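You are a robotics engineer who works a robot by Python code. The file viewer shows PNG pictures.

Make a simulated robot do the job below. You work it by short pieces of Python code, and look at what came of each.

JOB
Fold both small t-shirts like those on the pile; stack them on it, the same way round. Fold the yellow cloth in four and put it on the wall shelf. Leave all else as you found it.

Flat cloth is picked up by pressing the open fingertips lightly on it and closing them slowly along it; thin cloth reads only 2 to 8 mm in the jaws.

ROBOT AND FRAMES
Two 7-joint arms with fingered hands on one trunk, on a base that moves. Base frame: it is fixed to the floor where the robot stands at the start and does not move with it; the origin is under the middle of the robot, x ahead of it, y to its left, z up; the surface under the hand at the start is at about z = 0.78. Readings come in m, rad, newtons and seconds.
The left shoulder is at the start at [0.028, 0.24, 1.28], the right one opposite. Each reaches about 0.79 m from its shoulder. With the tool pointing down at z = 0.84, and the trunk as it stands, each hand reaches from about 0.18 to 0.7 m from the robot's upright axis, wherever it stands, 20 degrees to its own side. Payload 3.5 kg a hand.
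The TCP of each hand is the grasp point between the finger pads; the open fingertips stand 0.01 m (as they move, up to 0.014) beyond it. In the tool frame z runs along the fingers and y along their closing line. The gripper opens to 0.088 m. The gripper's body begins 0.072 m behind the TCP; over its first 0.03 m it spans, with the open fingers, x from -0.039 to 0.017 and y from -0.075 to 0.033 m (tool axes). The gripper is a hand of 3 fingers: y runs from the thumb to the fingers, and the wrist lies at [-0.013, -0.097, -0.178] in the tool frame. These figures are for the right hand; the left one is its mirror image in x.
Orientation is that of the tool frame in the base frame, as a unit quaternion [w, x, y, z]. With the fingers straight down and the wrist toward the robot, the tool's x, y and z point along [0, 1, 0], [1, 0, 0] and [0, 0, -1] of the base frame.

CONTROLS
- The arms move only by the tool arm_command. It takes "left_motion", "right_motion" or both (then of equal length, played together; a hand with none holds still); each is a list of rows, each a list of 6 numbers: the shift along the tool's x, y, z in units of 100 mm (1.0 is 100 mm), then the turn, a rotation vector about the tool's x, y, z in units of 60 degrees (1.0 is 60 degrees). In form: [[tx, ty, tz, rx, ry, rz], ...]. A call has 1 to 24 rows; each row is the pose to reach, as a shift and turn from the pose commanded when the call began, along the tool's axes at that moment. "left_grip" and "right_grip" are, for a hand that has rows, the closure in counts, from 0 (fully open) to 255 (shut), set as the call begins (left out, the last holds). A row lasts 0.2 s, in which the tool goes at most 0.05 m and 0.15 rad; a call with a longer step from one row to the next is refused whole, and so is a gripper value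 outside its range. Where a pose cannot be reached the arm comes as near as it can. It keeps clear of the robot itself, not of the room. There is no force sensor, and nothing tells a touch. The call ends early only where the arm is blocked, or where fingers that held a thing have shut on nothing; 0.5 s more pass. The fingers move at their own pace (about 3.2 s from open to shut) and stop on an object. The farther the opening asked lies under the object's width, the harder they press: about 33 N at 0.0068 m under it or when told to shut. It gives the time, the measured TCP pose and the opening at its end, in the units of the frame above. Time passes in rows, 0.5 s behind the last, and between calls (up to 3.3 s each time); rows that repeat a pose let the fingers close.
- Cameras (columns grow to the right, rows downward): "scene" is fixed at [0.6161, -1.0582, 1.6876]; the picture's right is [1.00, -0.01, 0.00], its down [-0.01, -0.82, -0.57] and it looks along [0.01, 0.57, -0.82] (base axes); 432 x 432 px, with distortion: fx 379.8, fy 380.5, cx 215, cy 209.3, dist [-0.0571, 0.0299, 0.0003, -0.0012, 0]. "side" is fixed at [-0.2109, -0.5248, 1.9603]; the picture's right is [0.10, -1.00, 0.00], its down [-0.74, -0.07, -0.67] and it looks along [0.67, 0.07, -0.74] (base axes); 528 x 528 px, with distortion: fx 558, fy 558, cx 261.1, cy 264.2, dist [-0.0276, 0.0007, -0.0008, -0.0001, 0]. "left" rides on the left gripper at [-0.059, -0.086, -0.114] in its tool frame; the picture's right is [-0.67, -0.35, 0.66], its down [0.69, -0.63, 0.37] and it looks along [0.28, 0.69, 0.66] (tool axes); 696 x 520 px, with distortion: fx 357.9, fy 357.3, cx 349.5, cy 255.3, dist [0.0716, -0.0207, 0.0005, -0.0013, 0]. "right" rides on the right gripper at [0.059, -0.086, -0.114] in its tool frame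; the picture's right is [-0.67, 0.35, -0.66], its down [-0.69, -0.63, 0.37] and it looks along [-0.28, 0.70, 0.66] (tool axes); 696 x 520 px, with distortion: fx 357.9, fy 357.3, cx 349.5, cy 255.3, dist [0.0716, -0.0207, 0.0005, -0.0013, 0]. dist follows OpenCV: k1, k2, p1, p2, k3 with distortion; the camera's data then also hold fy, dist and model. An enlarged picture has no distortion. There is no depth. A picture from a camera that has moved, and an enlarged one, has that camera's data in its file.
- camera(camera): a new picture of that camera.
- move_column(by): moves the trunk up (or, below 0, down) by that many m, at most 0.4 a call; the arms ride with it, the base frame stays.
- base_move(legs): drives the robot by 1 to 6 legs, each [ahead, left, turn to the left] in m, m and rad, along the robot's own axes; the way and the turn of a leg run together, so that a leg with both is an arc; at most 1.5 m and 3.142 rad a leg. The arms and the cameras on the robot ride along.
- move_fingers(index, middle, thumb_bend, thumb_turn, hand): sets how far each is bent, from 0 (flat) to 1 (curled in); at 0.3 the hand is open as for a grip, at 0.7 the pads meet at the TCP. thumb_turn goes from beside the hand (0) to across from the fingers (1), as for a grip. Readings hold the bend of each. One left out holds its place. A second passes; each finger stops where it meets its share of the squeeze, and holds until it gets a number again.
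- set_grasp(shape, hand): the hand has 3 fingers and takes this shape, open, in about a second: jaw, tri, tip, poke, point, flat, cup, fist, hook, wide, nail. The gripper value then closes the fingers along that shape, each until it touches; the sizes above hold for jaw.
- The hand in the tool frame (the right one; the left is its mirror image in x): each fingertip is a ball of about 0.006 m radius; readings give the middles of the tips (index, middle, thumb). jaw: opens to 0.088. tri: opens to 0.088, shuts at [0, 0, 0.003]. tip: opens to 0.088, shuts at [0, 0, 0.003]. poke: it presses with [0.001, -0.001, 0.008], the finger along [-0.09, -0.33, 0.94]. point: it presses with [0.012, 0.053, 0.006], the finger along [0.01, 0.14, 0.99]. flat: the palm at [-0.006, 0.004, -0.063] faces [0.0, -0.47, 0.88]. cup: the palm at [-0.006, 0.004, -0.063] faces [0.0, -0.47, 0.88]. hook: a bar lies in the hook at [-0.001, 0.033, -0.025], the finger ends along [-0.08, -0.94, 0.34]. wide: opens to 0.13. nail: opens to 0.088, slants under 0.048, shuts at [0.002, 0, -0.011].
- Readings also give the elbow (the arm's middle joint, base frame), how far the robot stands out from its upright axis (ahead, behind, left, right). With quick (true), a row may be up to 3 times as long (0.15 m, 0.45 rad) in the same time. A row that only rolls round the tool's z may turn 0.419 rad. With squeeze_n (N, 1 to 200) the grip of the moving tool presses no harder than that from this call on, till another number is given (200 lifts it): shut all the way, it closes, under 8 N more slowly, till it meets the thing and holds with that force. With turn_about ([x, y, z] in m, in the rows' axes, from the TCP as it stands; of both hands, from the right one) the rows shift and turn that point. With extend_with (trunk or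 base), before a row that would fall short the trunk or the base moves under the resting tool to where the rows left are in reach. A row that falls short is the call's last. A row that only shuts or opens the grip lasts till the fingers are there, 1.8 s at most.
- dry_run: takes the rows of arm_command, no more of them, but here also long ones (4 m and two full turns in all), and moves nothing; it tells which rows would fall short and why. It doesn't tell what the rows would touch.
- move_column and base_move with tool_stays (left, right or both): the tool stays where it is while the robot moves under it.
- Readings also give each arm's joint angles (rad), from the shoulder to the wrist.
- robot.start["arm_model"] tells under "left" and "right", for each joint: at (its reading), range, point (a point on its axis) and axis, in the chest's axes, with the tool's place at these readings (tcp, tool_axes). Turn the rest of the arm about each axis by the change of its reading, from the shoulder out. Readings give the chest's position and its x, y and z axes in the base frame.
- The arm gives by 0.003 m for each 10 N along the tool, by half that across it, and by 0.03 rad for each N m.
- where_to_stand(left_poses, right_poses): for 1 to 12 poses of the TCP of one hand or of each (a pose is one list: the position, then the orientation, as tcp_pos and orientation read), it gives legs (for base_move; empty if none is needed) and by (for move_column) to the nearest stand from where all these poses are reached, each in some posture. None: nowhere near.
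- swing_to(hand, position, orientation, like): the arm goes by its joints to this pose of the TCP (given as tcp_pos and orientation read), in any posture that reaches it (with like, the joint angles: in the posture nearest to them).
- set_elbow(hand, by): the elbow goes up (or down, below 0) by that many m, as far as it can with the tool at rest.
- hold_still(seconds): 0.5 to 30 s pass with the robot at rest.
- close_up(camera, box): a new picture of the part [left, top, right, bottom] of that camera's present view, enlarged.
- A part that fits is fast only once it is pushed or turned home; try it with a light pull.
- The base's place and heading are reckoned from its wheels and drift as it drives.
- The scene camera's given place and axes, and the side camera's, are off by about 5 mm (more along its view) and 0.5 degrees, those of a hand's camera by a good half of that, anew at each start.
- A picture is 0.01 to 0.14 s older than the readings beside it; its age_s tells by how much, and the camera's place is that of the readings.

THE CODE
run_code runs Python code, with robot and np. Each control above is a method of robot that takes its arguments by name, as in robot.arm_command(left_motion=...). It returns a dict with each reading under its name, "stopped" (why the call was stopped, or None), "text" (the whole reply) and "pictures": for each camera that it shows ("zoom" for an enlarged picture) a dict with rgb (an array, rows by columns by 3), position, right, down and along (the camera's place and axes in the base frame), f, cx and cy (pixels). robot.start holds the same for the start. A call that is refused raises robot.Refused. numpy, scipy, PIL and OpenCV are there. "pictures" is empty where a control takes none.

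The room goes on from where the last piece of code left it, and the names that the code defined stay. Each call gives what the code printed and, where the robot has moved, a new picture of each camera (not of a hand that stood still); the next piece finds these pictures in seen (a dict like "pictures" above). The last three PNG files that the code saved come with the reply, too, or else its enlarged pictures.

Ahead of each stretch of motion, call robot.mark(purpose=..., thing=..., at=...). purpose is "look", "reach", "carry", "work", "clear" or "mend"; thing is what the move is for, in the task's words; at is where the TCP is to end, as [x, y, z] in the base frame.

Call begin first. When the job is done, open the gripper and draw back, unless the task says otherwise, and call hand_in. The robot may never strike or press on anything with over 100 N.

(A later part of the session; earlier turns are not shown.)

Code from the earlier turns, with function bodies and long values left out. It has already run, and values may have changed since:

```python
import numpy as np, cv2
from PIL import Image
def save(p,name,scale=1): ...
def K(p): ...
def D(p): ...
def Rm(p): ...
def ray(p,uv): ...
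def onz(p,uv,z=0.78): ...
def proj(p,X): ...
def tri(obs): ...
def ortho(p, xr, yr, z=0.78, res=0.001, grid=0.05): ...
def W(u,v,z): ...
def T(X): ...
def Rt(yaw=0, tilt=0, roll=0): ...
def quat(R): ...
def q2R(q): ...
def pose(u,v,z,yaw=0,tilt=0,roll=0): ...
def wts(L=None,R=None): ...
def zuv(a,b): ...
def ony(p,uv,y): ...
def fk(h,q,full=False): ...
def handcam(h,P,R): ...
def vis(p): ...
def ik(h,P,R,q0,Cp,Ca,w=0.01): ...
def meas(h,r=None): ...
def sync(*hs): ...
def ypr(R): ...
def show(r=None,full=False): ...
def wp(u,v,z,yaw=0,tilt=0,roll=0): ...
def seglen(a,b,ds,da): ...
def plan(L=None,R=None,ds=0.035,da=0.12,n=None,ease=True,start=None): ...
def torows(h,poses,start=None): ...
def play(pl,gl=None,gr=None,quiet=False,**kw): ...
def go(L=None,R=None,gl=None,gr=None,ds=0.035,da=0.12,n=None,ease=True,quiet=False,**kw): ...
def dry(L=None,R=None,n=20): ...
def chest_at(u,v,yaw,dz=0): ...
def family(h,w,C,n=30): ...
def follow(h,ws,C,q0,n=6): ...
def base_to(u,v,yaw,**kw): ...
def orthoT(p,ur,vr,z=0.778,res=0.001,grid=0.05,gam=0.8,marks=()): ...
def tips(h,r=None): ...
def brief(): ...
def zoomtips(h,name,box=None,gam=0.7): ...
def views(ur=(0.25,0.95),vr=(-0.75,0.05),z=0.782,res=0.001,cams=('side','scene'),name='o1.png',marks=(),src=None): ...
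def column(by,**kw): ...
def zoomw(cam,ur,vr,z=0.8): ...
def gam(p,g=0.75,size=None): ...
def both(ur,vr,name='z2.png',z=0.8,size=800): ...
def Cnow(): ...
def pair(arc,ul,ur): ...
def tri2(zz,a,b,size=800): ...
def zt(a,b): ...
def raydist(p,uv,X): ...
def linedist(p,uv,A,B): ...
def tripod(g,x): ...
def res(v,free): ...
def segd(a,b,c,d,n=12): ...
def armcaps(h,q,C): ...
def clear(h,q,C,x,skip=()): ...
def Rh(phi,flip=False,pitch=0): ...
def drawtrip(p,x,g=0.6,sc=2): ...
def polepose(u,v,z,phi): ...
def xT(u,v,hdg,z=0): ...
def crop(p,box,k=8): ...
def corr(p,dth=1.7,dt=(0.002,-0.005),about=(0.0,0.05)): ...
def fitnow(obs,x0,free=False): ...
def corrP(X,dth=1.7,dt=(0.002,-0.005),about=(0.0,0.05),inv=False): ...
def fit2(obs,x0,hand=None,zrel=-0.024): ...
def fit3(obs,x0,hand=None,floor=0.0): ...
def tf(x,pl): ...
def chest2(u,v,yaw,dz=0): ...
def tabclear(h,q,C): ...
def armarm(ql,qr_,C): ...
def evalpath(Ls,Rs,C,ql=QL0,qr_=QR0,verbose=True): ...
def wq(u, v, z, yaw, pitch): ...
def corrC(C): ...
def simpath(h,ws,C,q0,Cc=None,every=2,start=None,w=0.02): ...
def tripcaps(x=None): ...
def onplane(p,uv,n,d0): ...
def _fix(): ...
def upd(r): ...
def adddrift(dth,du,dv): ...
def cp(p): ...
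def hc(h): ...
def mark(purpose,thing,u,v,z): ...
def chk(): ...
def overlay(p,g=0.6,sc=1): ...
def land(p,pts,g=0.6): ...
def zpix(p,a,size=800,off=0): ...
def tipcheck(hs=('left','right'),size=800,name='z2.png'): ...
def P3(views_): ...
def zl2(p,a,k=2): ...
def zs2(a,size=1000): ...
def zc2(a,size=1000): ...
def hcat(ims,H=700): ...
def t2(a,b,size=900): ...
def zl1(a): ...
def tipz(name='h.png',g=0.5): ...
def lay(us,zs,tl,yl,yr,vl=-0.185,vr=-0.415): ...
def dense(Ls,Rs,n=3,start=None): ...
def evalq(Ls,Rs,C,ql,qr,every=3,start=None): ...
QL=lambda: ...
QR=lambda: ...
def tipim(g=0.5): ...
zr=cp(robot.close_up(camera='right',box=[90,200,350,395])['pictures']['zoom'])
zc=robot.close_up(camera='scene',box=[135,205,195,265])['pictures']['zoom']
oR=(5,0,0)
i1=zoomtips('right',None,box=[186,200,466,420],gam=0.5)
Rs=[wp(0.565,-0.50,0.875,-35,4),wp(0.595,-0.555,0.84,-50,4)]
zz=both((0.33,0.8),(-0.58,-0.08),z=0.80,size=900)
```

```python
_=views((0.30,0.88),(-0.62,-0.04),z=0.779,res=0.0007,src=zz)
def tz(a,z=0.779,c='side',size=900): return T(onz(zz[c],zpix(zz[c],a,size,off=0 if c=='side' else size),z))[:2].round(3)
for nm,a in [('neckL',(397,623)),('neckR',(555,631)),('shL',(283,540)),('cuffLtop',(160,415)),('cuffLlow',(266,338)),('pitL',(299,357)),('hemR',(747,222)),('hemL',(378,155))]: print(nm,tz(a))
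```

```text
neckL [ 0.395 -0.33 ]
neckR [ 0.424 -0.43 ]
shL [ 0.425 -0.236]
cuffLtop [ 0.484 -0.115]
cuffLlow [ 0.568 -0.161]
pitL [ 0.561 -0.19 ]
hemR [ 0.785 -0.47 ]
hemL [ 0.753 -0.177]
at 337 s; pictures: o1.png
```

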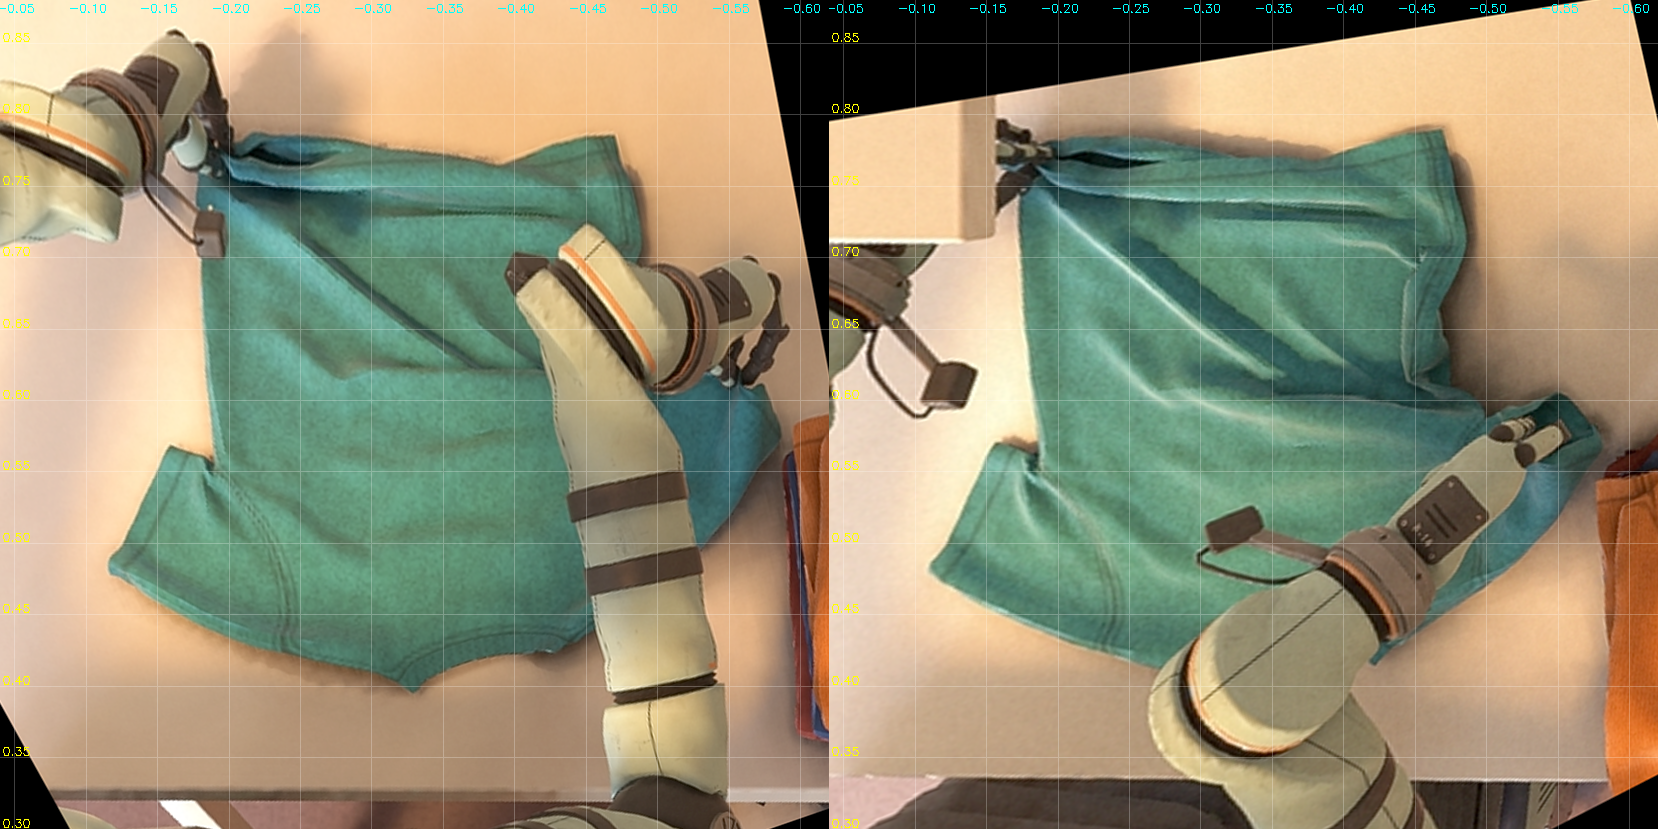

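```python
Rs=[wp(0.578,-0.50,0.885,-48,8),wp(0.56,-0.43,0.902,-46,12),wp(0.545,-0.365,0.875,-45,16),wp(0.535,-0.32,0.825,-45,20)]
Ls=[wp(0.772,-0.19,0.80,-15,12),wp(0.774,-0.183,0.802,-15,12),wp(0.776,-0.176,0.802,-15,12),wp(0.777,-0.17,0.80,-15,12)]
d_=dry(Ls,Rs); print(d_); _=evalq(Ls,Rs,Cnow(),QL(),QR())
if d_.startswith('every'):
    mark('work','green t-shirt',0.535,-0.32,0.825)
    r=go(Ls,Rs,ds=0.024); chk()
    zz=both((0.33,0.8),(-0.58,-0.08),z=0.80,size=900)
    _=views((0.30,0.88),(-0.62,-0.04),z=0.779,res=0.0007,src=zz)
```

```text
every row is in reach
left fingertips at the last pose, as now bent (base frame): [[0.711, -0.356, 0.797], [0.718, -0.343, 0.796], [0.704, -0.346, 0.795]]
right fingertips at the last pose, as now bent (base frame): [[0.446, -0.433, 0.822], [0.434, -0.445, 0.823], [0.436, -0.433, 0.82]]
 L [ 0.77 -0.19  0.8 ] e0.000 [ 1.6  0.2 -2.   0.7  1.1 -0.6  1.6] el [0.47 0.03 1.1 ] tab 0.09 | R [ 0.58 -0.5   0.88] e0.000 [ 0.5  0.4 -0.1  1.9  0.6 -2.2  1.6] el [ 0.25 -0.48  0.9 ] trip 0.18 tab 0.08 | aa 0.164 cam/cam
 L [ 0.77 -0.18  0.8 ] e0.000 [ 1.6  0.2 -2.   0.8  1.1 -0.6  1.6] el [0.47 0.03 1.1 ] tab 0.09 | R [ 0.56 -0.43  0.9 ] e0.000 [ 0.5  0.3 -0.2  2.1  0.5 -2.4  1.7] el [ 0.25 -0.44  0.88] trip 0.18 tab 0.06 | aa 0.134 fore/cam
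 L [ 0.78 -0.18  0.8 ] e0.000 [ 1.6  0.2 -2.   0.8  1.1 -0.6  1.6] el [0.47 0.04 1.1 ] tab 0.09 | R [ 0.55 -0.37  0.88] e0.000 [ 0.5  0.2 -0.4  2.1  0.3 -2.4  1.9] el [ 0.24 -0.42  0.87] trip 0.18 tab 0.06 | aa 0.099 fore/cam
 L [ 0.78 -0.17  0.8 ] e0.000 [ 1.6  0.3 -2.   0.8  1.  -0.6  1.6] el [0.47 0.04 1.1 ] tab 0.09 | R [ 0.54 -0.32  0.82] e0.000 [ 0.4  0.2 -0.6  2.   0.1 -2.3  2. ] el [ 0.22 -0.41  0.86] trip 0.18 tab 0.06 | aa 0.095 fore/cam
t 339.7 stopped: None
  left uvz [ 0.7769 -0.1703  0.7999] ypr [-15.   12.2  -0.1] w 0.0 cmd-meas [0.0001 0.0003 0.0001] elbow [0.47 0.05 1.1 ] q [1.61, 0.27, -1.98, 0.81, 1.02, -0.56, 1.64]
  right uvz [ 0.5339 -0.3195  0.8253] ypr [-44.7  19.8  -0.1] w 0.0 cmd-meas [ 0.0011 -0.0005 -0.0003] elbow [ 0.22 -0.4   0.86] q [0.42, 0.2, -0.64, 1.97, 0.14, -2.3, 2.01]
  base [ 0.077 -0.118] -5.1 chest [ 0.098 -0.122  1.145] out [0.73, 0.26, 0.3, 0.34] trunk [-0.222, 0.232]
trip R (np.float64(0.18), 'upper5') L (np.float64(0.607), 'upper5') tab 0.090 0.060 aa (np.float64(0.09532690545889966), 'fore/cam')
at 340 s; pictures: scene, right, left, side, z2.png, o1.png
```

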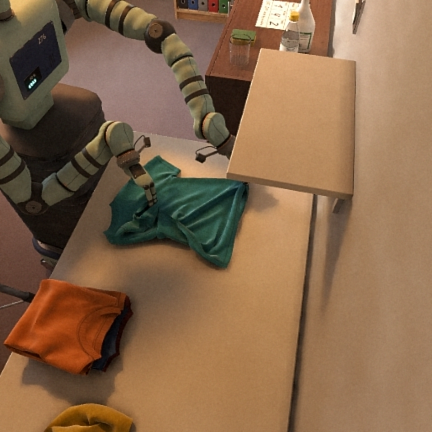

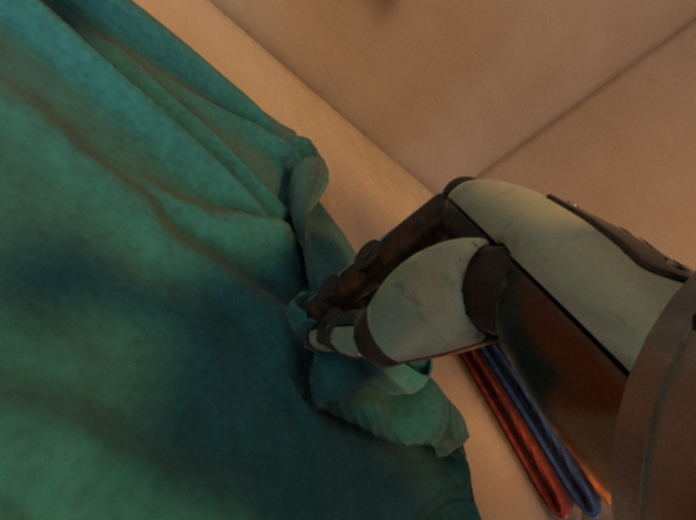

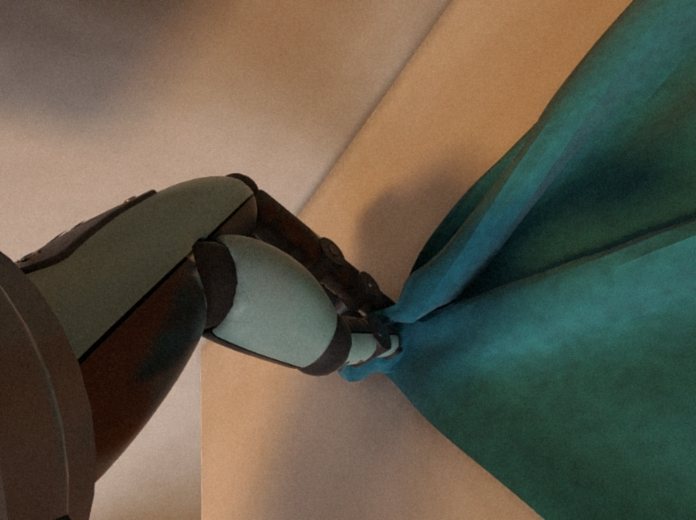

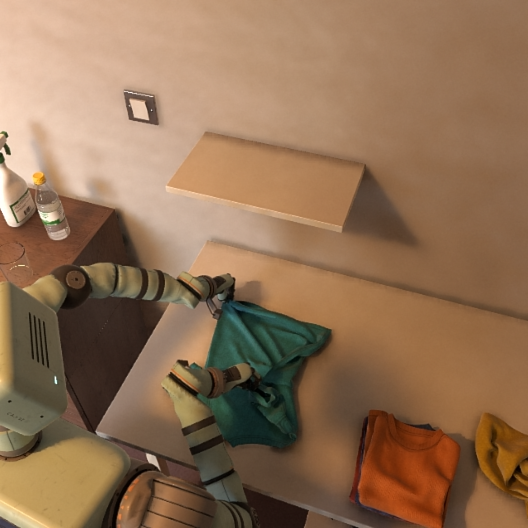

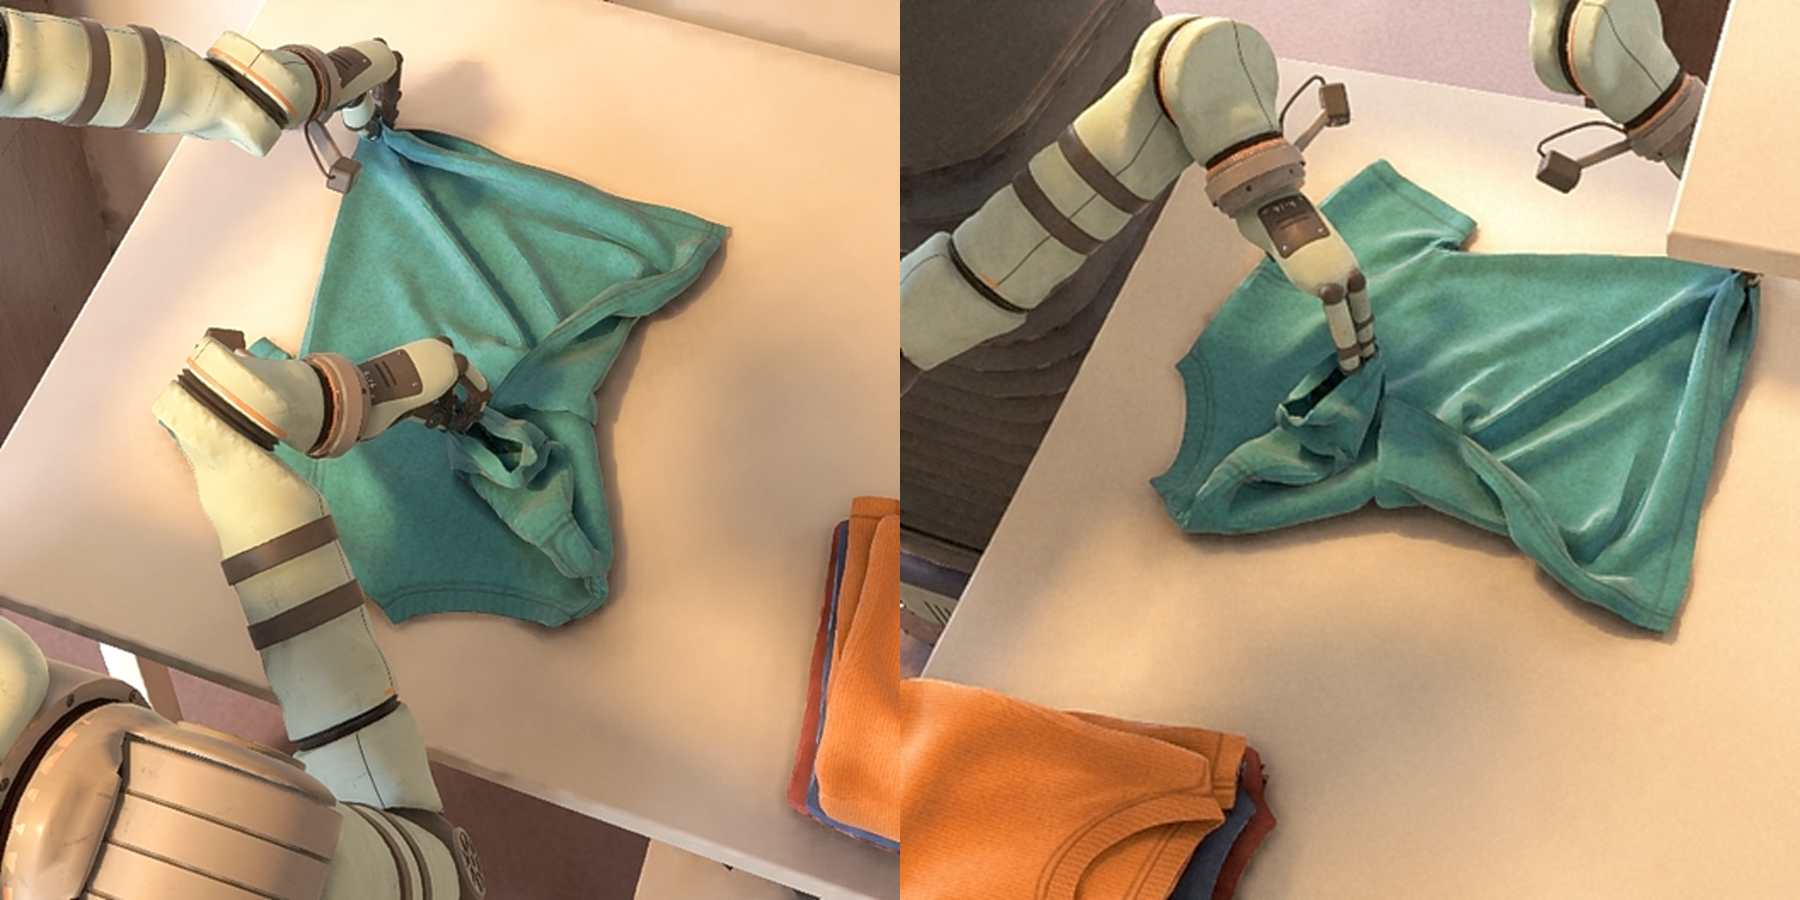

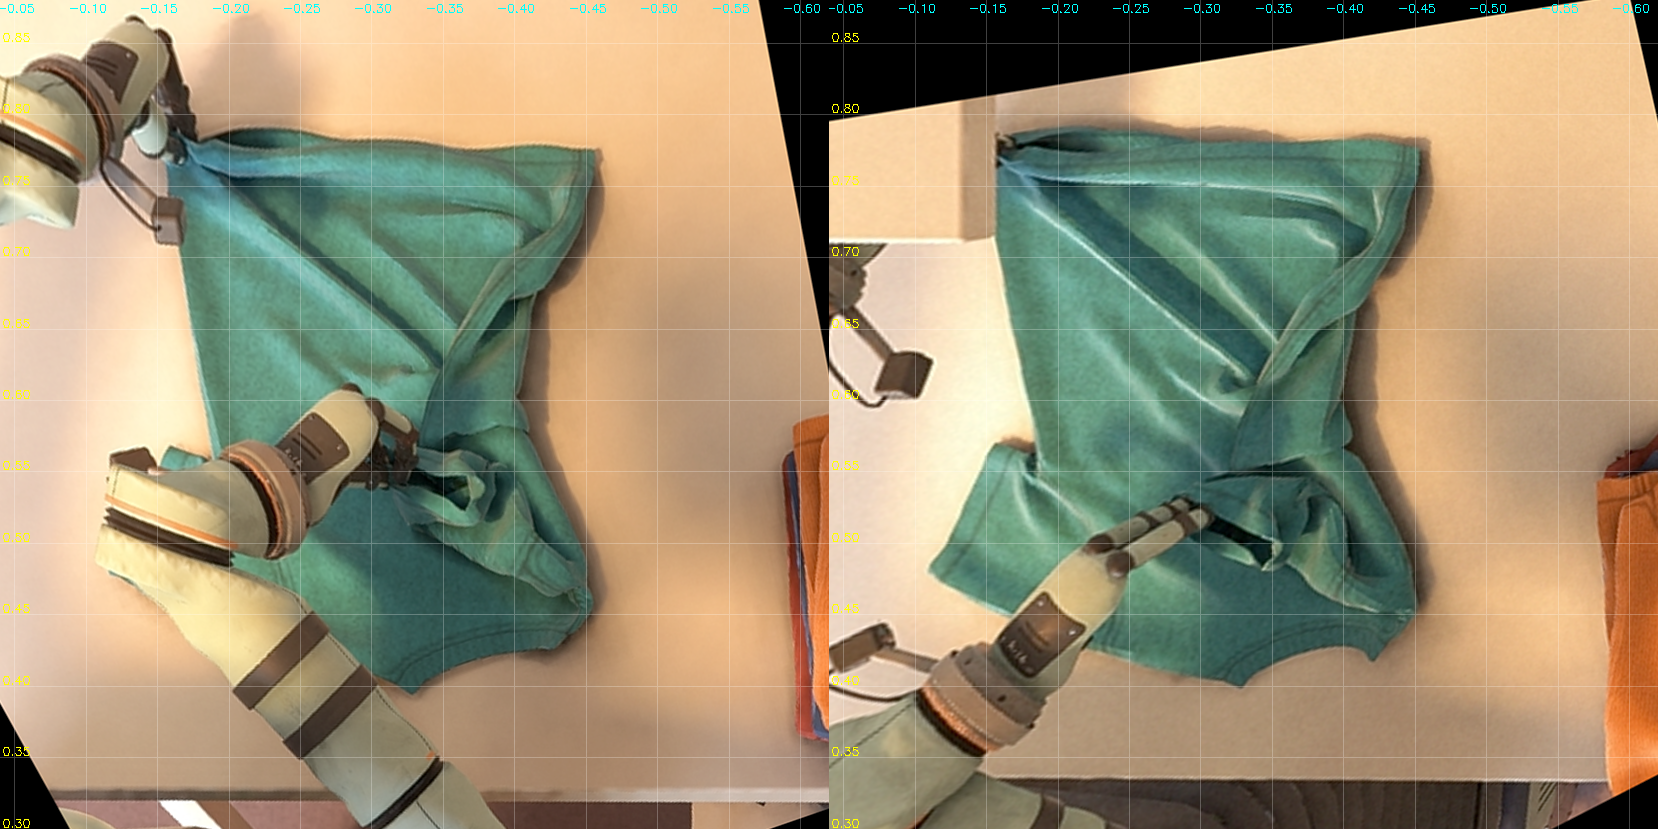

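```python
Rs=[wp(0.565,-0.385,0.865,-45,14),wp(0.605,-0.455,0.872,-45,10),wp(0.605,-0.41,0.885,-45,12),wp(0.603,-0.35,0.862,-45,16),wp(0.60,-0.315,0.82,-45,20)]
d_=dry(R=Rs); print(d_)
if d_.startswith('every'):
    mark('work','green t-shirt',0.60,-0.315,0.82)
    r=go(R=Rs,ds=0.024); chk()
    zz=both((0.33,0.8),(-0.58,-0.08),z=0.80,size=900)
    _=views((0.30,0.88),(-0.62,-0.04),z=0.779,res=0.0007,src=zz)
```

```text
every row is in reach
right fingertips at the last pose, as now bent (base frame): [[0.51, -0.445, 0.817], [0.498, -0.456, 0.818], [0.501, -0.445, 0.815]]
t 343.3 stopped: None
  left uvz [ 0.7772 -0.1701  0.8   ] ypr [-15.   12.2  -0.2] w 0.0 cmd-meas [-0.0002  0.0001  0.    ] elbow [0.47 0.05 1.1 ] q [1.61, 0.27, -1.98, 0.82, 1.02, -0.57, 1.64]
  right uvz [ 0.5989 -0.3139  0.8202] ypr [-45.   20.1  -0.1] w 0.0 cmd-meas [ 0.0011 -0.0011 -0.0002] elbow [ 0.27 -0.4   0.88] q [0.6, 0.19, -0.61, 1.72, 0.18, -2.18, 2.02]
  base [ 0.077 -0.118] -5.1 chest [ 0.098 -0.122  1.145] out [0.73, 0.26, 0.3, 0.32] trunk [-0.222, 0.232]
trip R (np.float64(0.183), 'upper5') L (np.float64(0.607), 'upper5') tab 0.089 0.054 aa (np.float64(0.04398517514830135), 'fore/cam')
at 344 s; pictures: scene, right, side, z2.png, o1.png
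```

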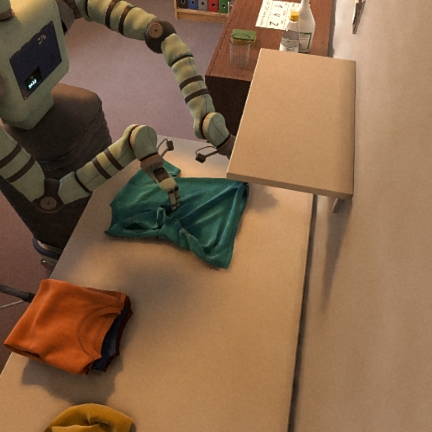

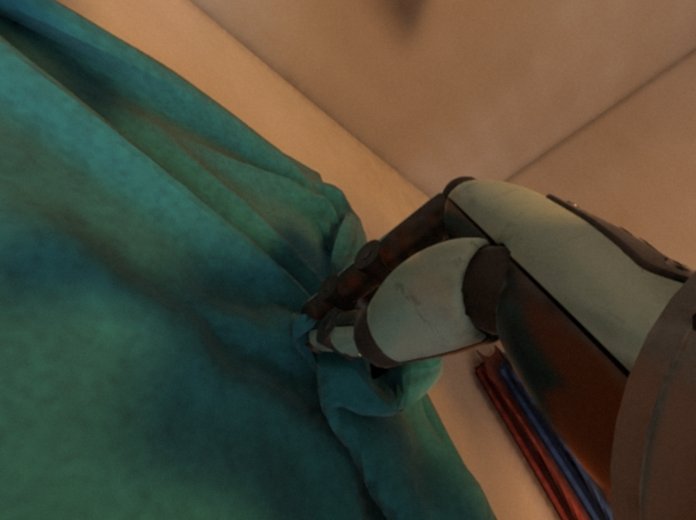

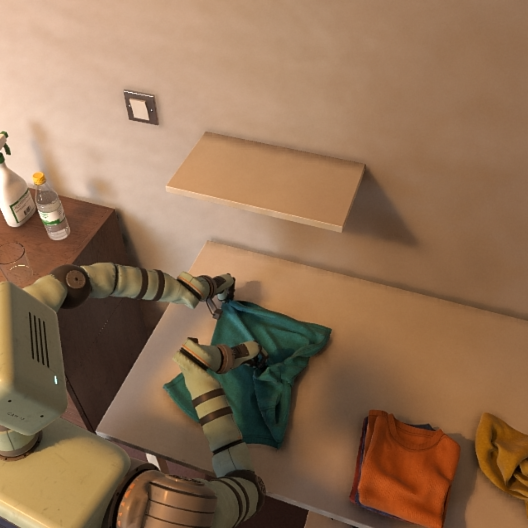

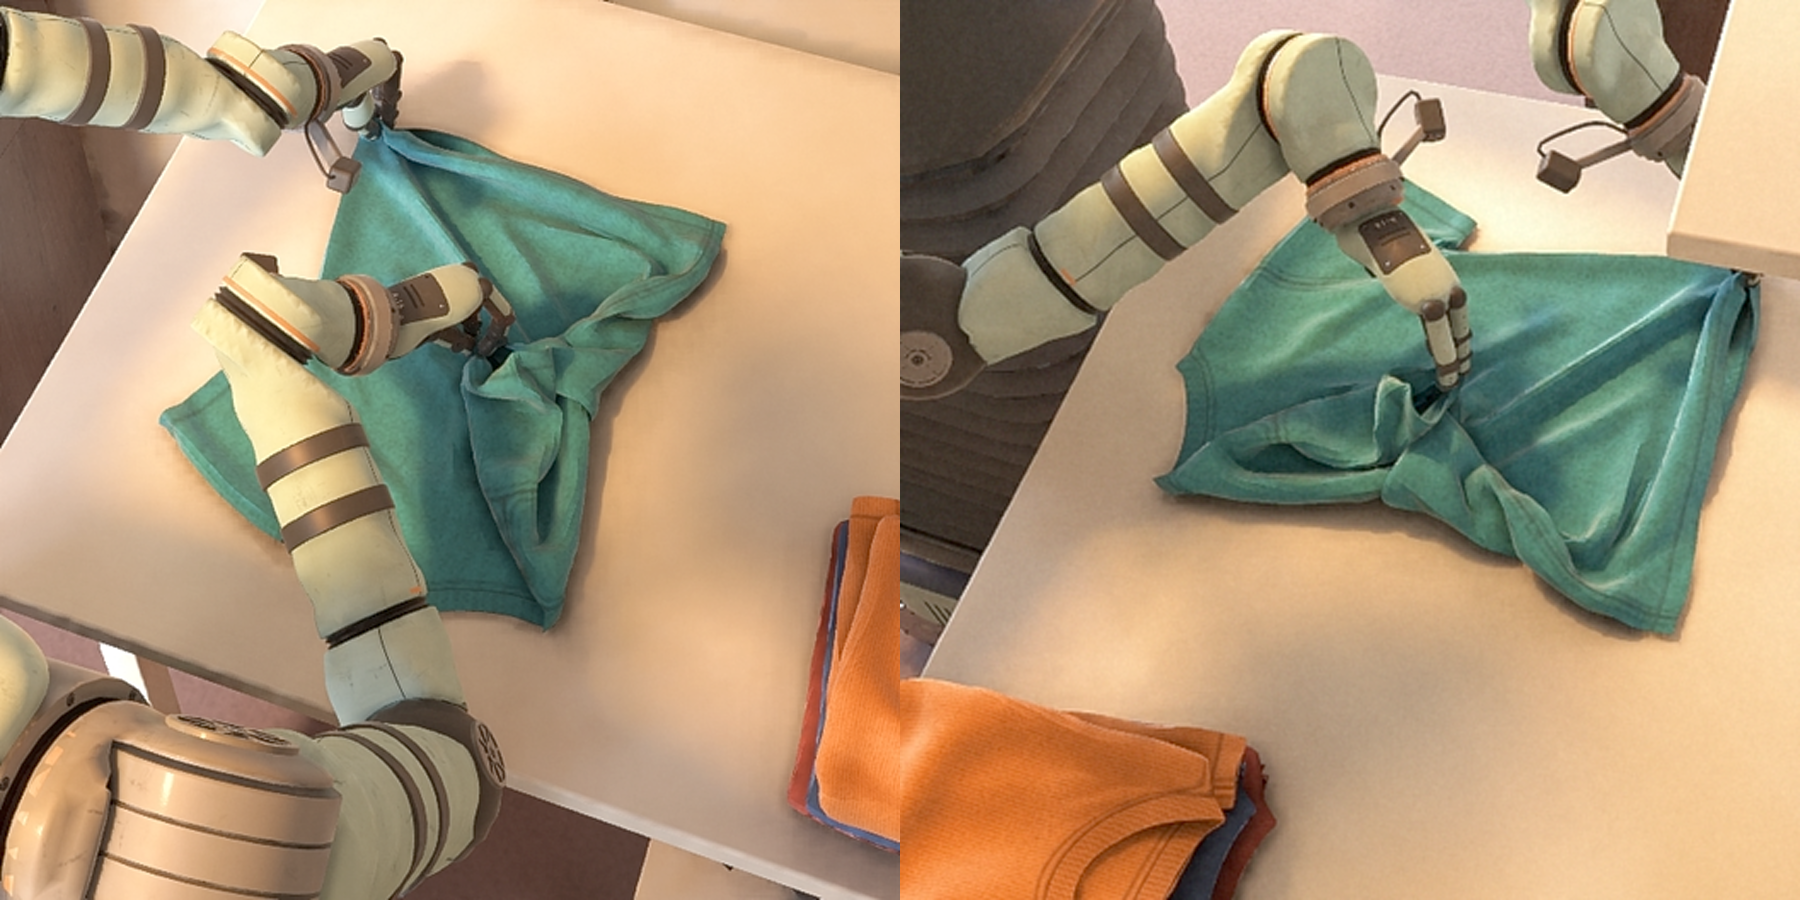

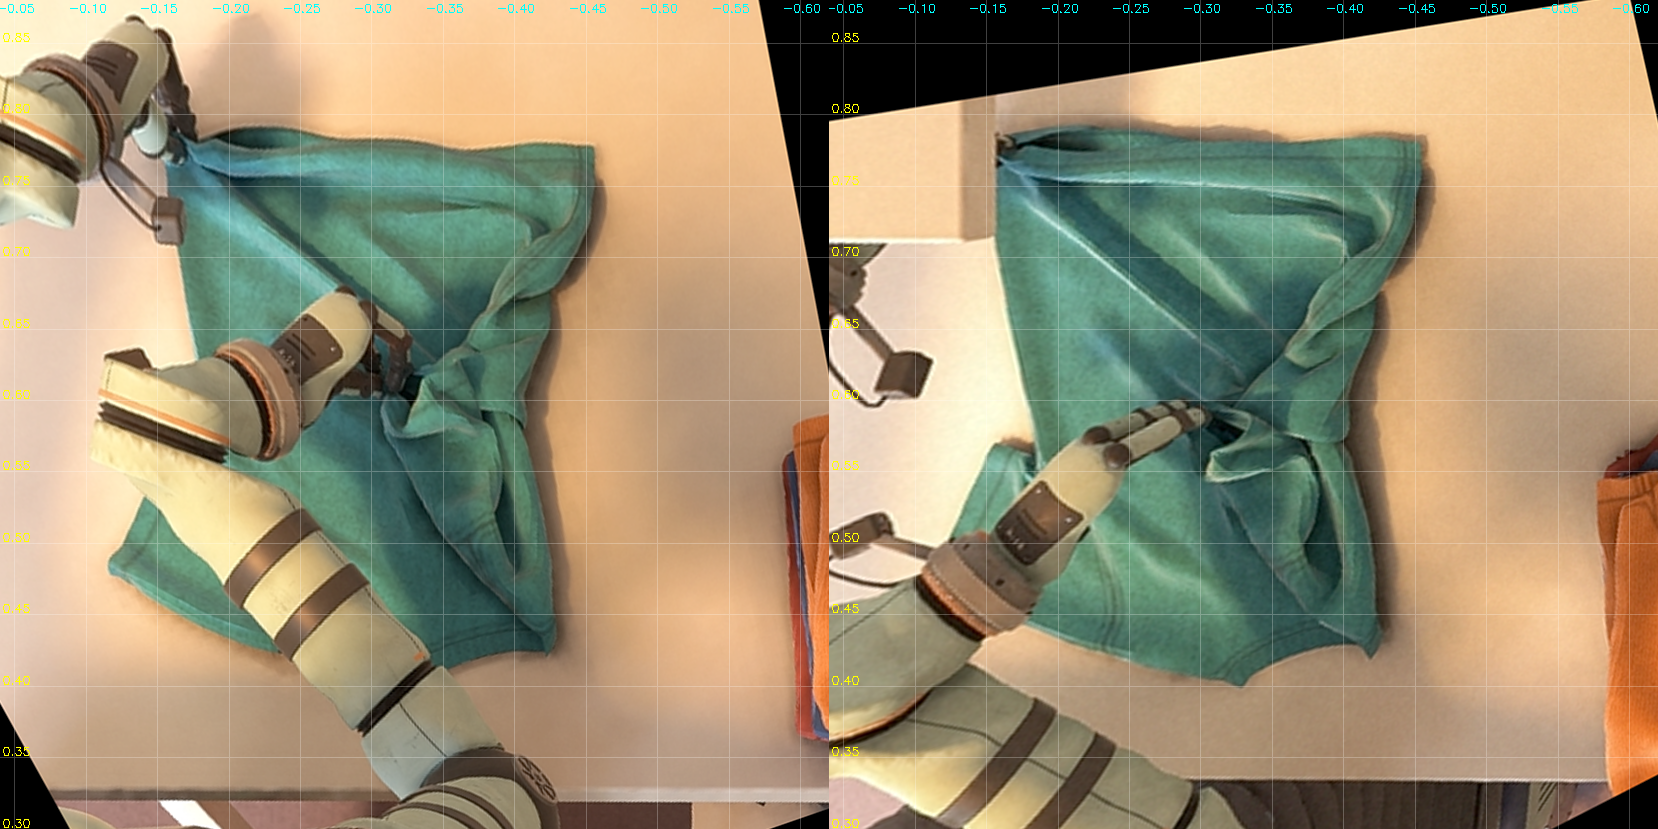

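```python
Rs=[wp(0.60,-0.37,0.87,-45,15),wp(0.60,-0.45,0.885,-45,10),wp(0.605,-0.52,0.855,-45,6),wp(0.612,-0.553,0.81,-45,3)]
Ls=[wp(0.778,-0.168,0.80,-15,12),wp(0.779,-0.166,0.80,-15,12),wp(0.78,-0.164,0.80,-15,12),wp(0.781,-0.162,0.798,-15,12)]
mark('mend','green t-shirt',0.612,-0.553,0.81)
r=go(Ls,Rs,ds=0.026,quiet=True); chk()
mark('clear','green t-shirt',0.56,-0.40,0.92)
r=go([wp(0.79,-0.162,0.802,-15,12)],[wp(0.616,-0.558,0.812,-45,3)],gl=135,gr=135,n=6,quiet=True)
r=go([wp(0.785,-0.158,0.84,-20,12),wp(0.76,-0.13,0.87,-45,12)],[wp(0.615,-0.555,0.86,-40,3),wp(0.55,-0.47,0.92,-5,3)],ds=0.03); chk()
zz=both((0.33,0.8),(-0.58,-0.08),z=0.80,size=900)
_=views((0.30,0.88),(-0.62,-0.04),z=0.779,res=0.0007,src=zz)
```

```text
trip R (np.float64(0.181), 'upper5') L (np.float64(0.607), 'upper5') tab 0.088 0.051 aa (np.float64(0.21606606359413616), 'cam/cam')
t 351.1 stopped: None
  left uvz [ 0.7594 -0.1291  0.8701] ypr [-44.9  11.8  -0. ] w 0.0407 cmd-meas [ 0.0006 -0.0009 -0.0001] elbow [0.47 0.07 1.21] q [1.94, 0.43, -2.5, 1.11, 1.24, 0.23, 1.11]
  right uvz [ 0.5497 -0.4692  0.9205] ypr [-4.8  2.9 -0.4] w 0.0403 cmd-meas [ 0.0003 -0.0008 -0.0005] elbow [ 0.22 -0.58  0.95] q [0.45, 0.79, -0.04, 2.12, 1.24, -1.92, 1.12]
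  base [ 0.077 -0.118] -5.1 chest [ 0.099 -0.122  1.144] out [0.72, 0.26, 0.3, 0.52] trunk [-0.222, 0.232]
trip R (np.float64(0.179), 'upper5') L (np.float64(0.605), 'upper5') tab 0.079 0.084 aa (np.float64(0.31100041911243165), 'cam/cam')
at 351 s; pictures: scene, right, left, side, z2.png, o1.png
```

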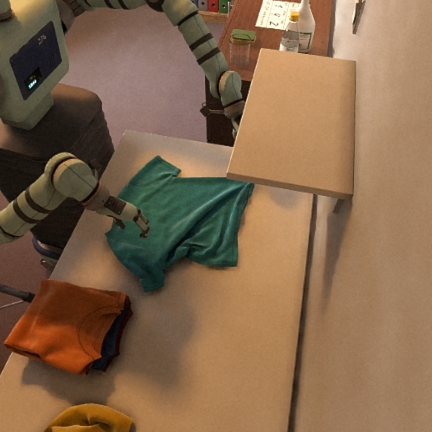

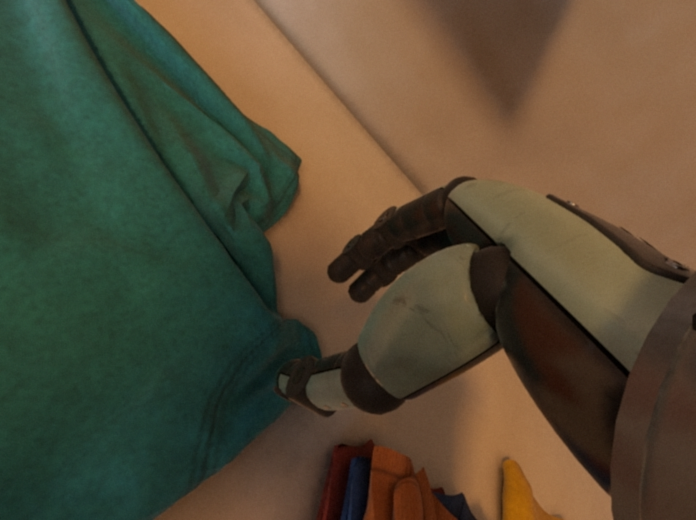

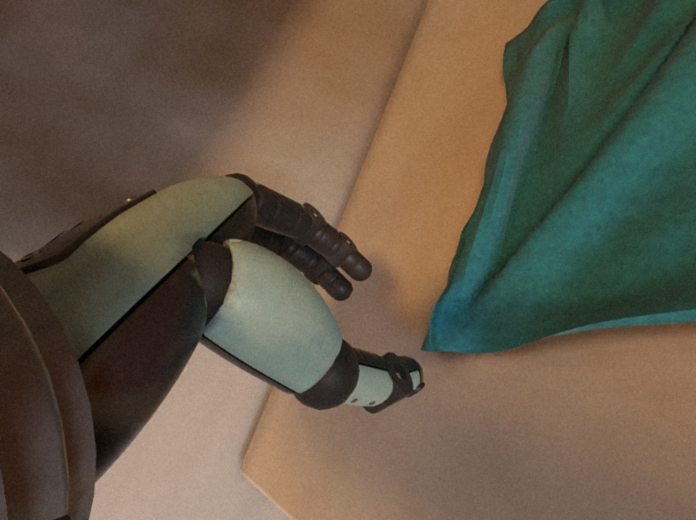

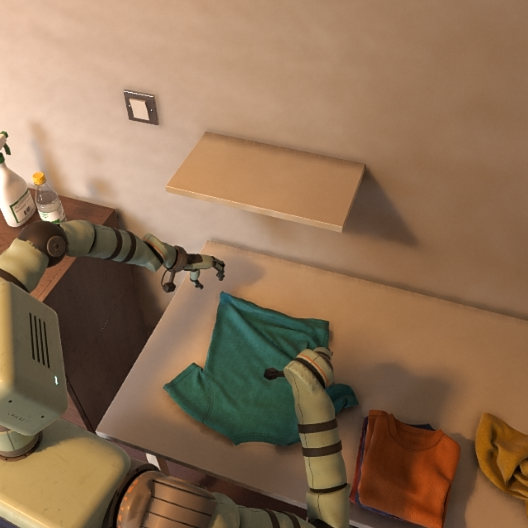

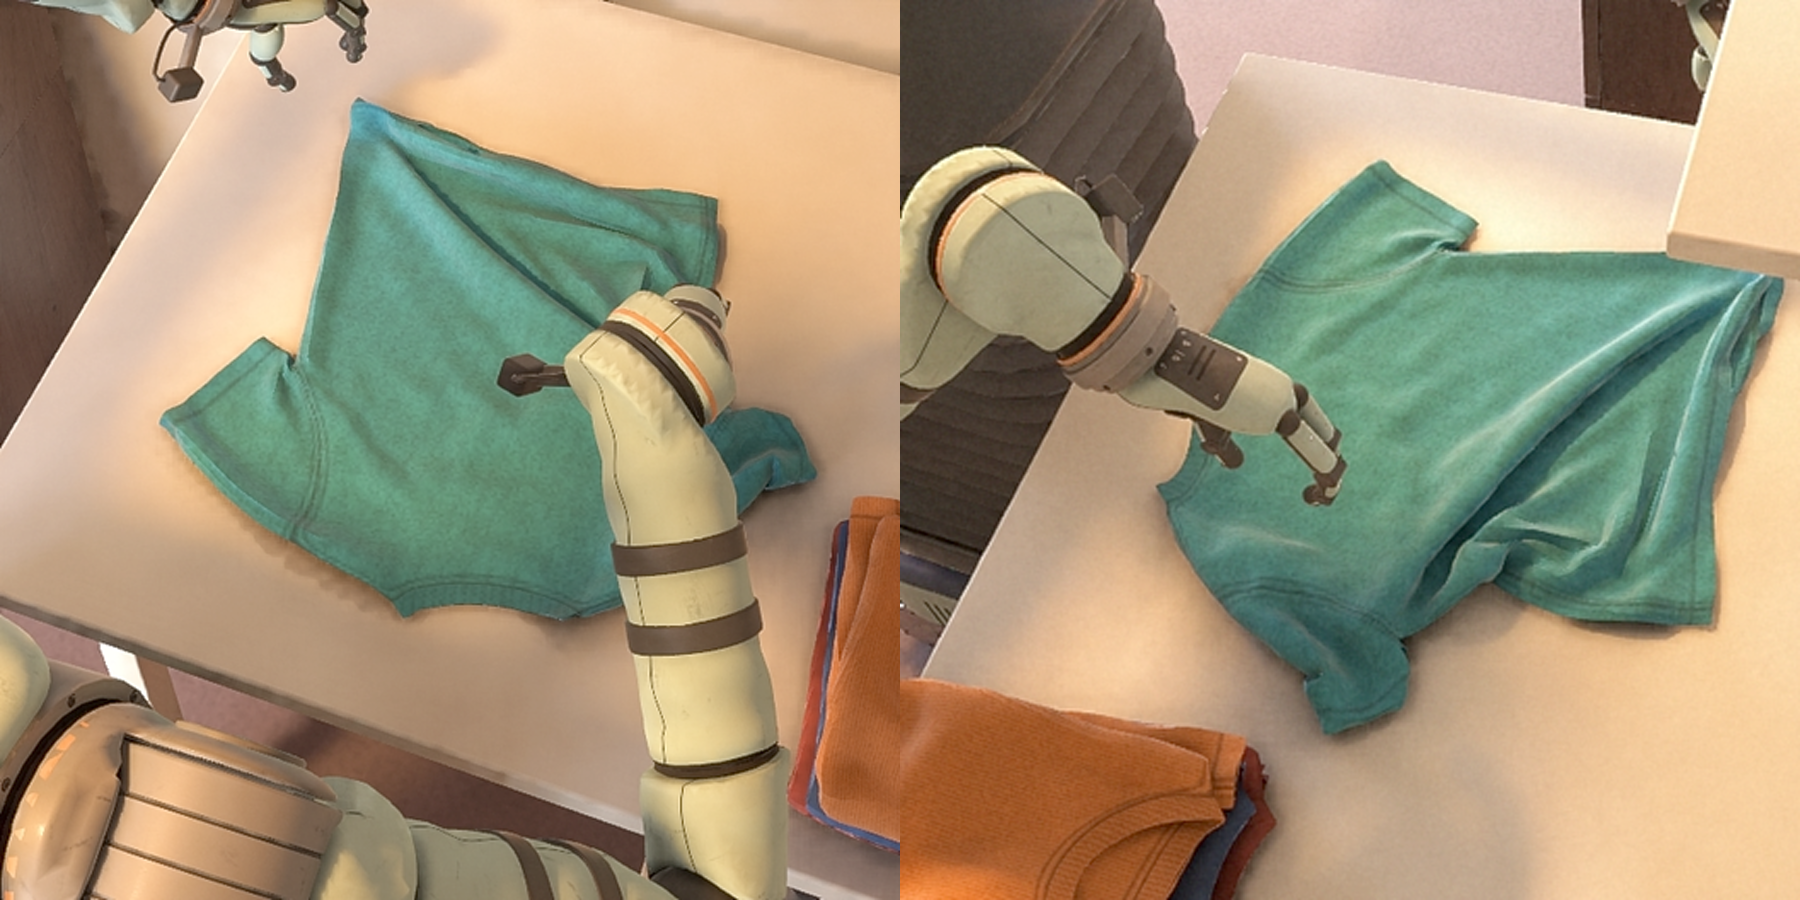

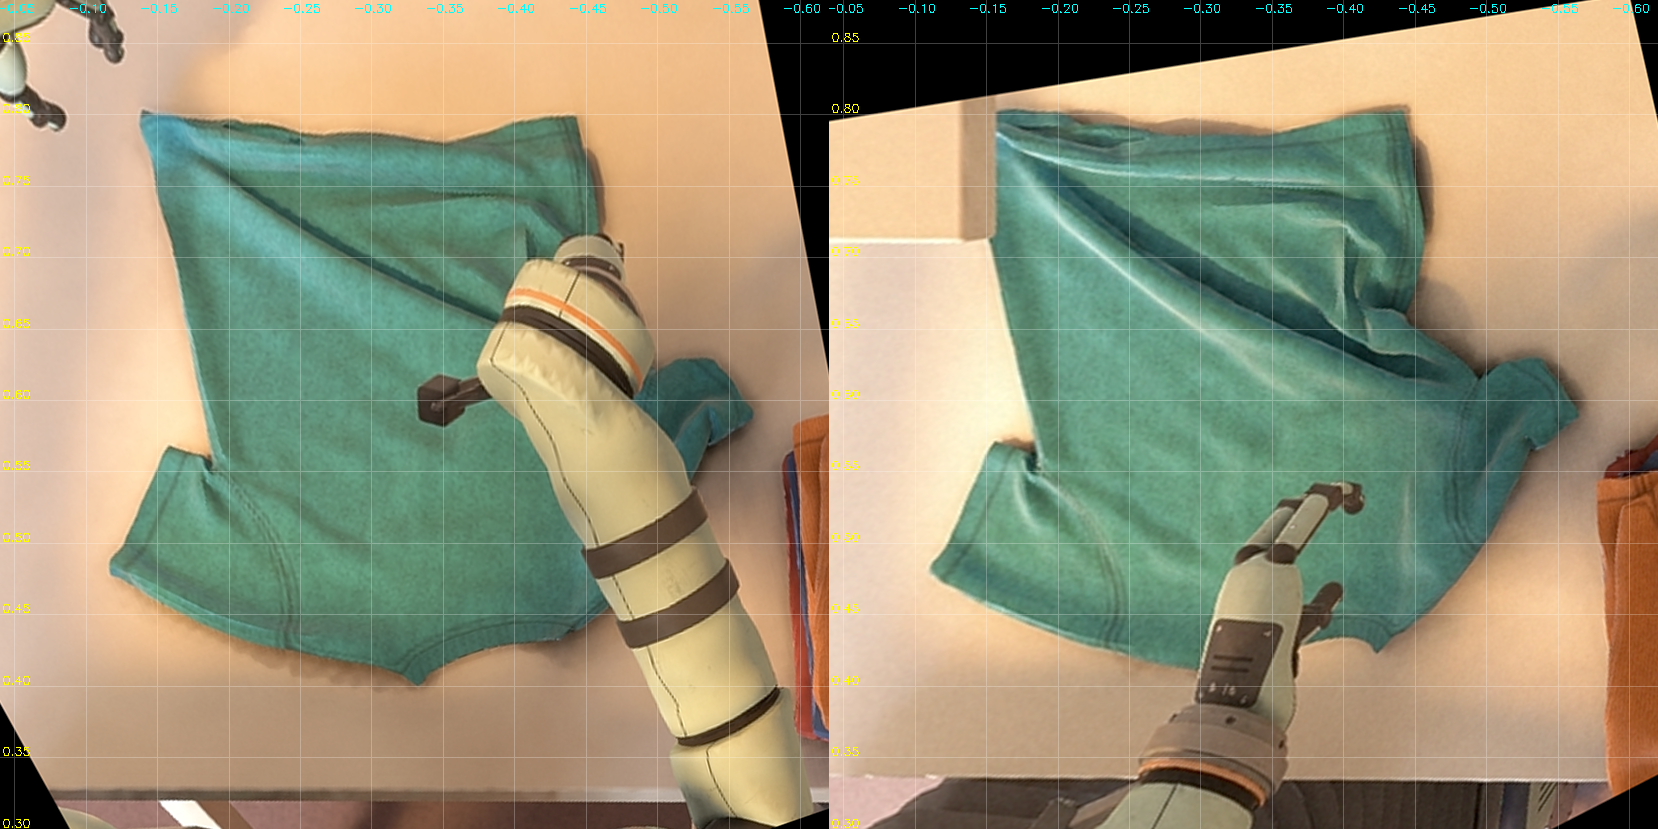

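```python
import inspect
a=robot.camera(camera='side'); b=robot.camera(camera='scene')
from PIL import Image
Image.fromarray(a['pictures']['side']['rgb']).resize((1056,1056)).save('side.png')
Image.fromarray(b['pictures']['scene']['rgb']).resize((864,864)).save('scene.png')
brief(); chk()
```

```text
l z 0.8701 d 0.0001 w 0.0407 tips [[0.0254, 0.0033], [0.0259, 0.0029], [-0.0274, 0.002]] | r z 0.9205 d 0.0005 w 0.0403 tips [[0.0272, 0.0037], [0.0264, 0.0039], [-0.0284, 0.0031]]
trip R (np.float64(0.179), 'upper5') L (np.float64(0.605), 'upper5') tab 0.079 0.084 aa (np.float64(0.31100041911243165), 'cam/cam')
at 351 s; pictures: side.png, scene.png
```

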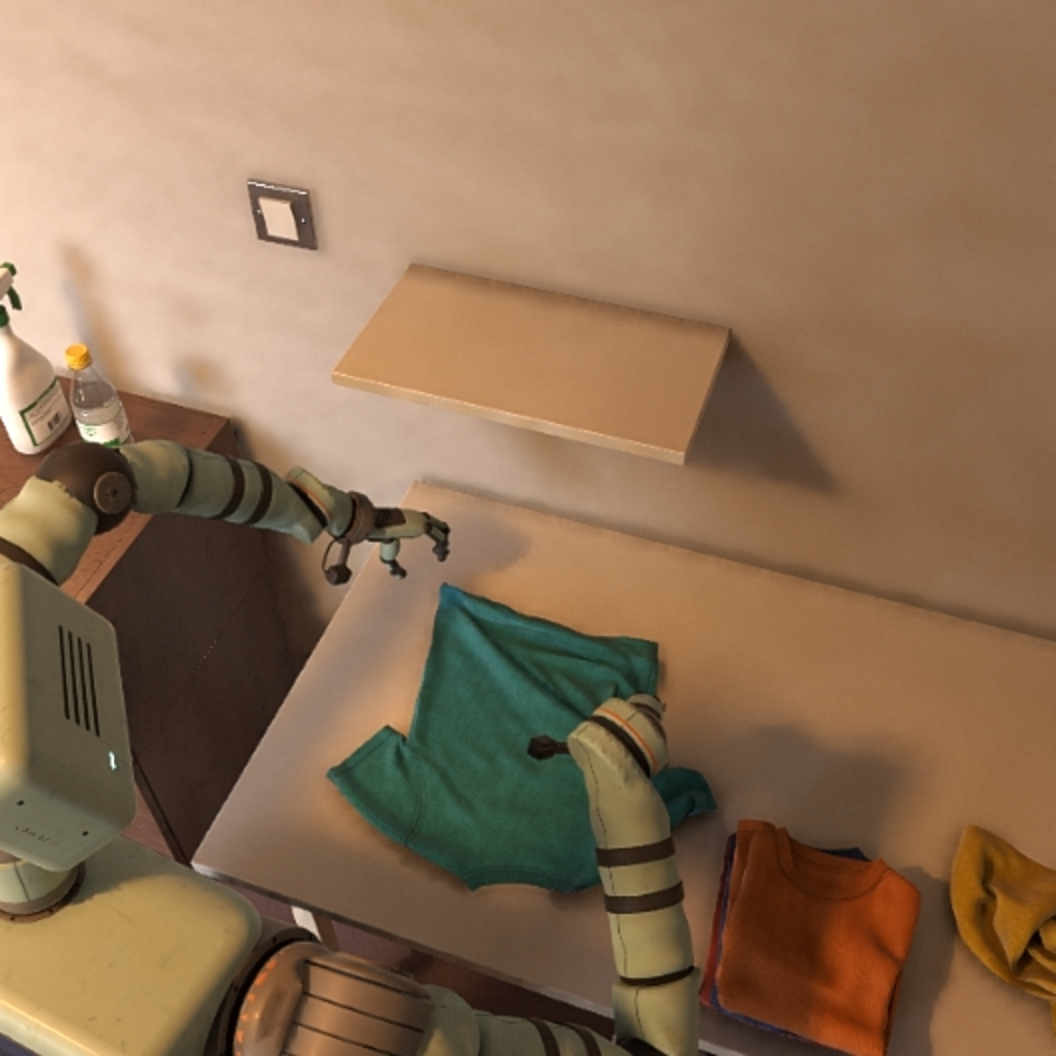

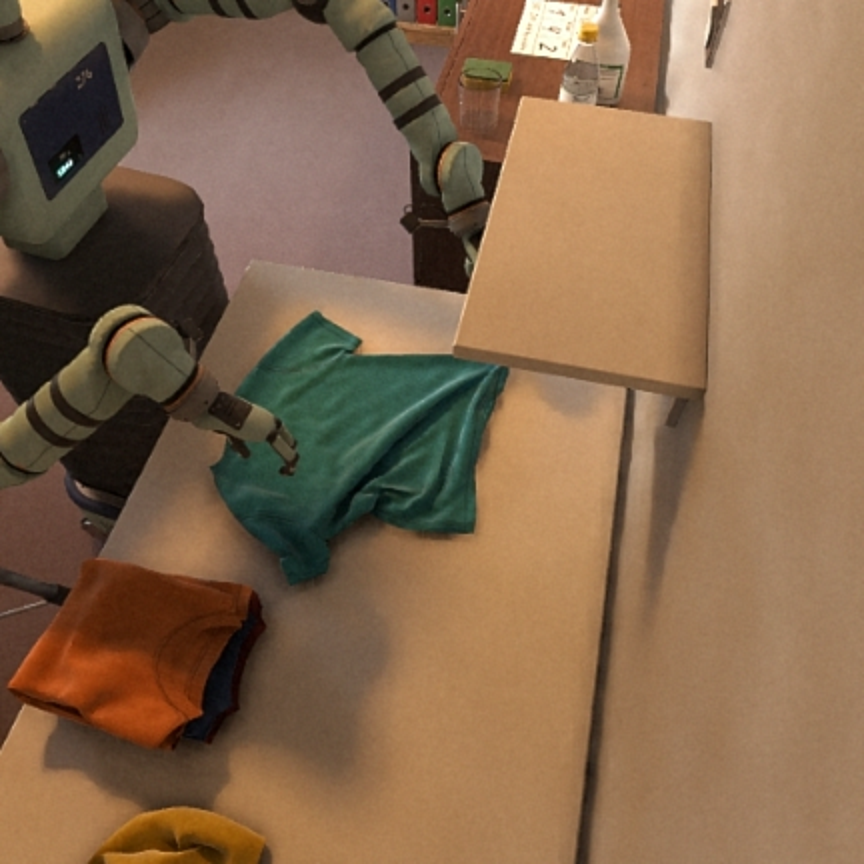

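```python
src=views((0.28,0.92),(-0.70,0.0),res=0.0008)
```

```text
at 351 s; pictures: o1.png
```

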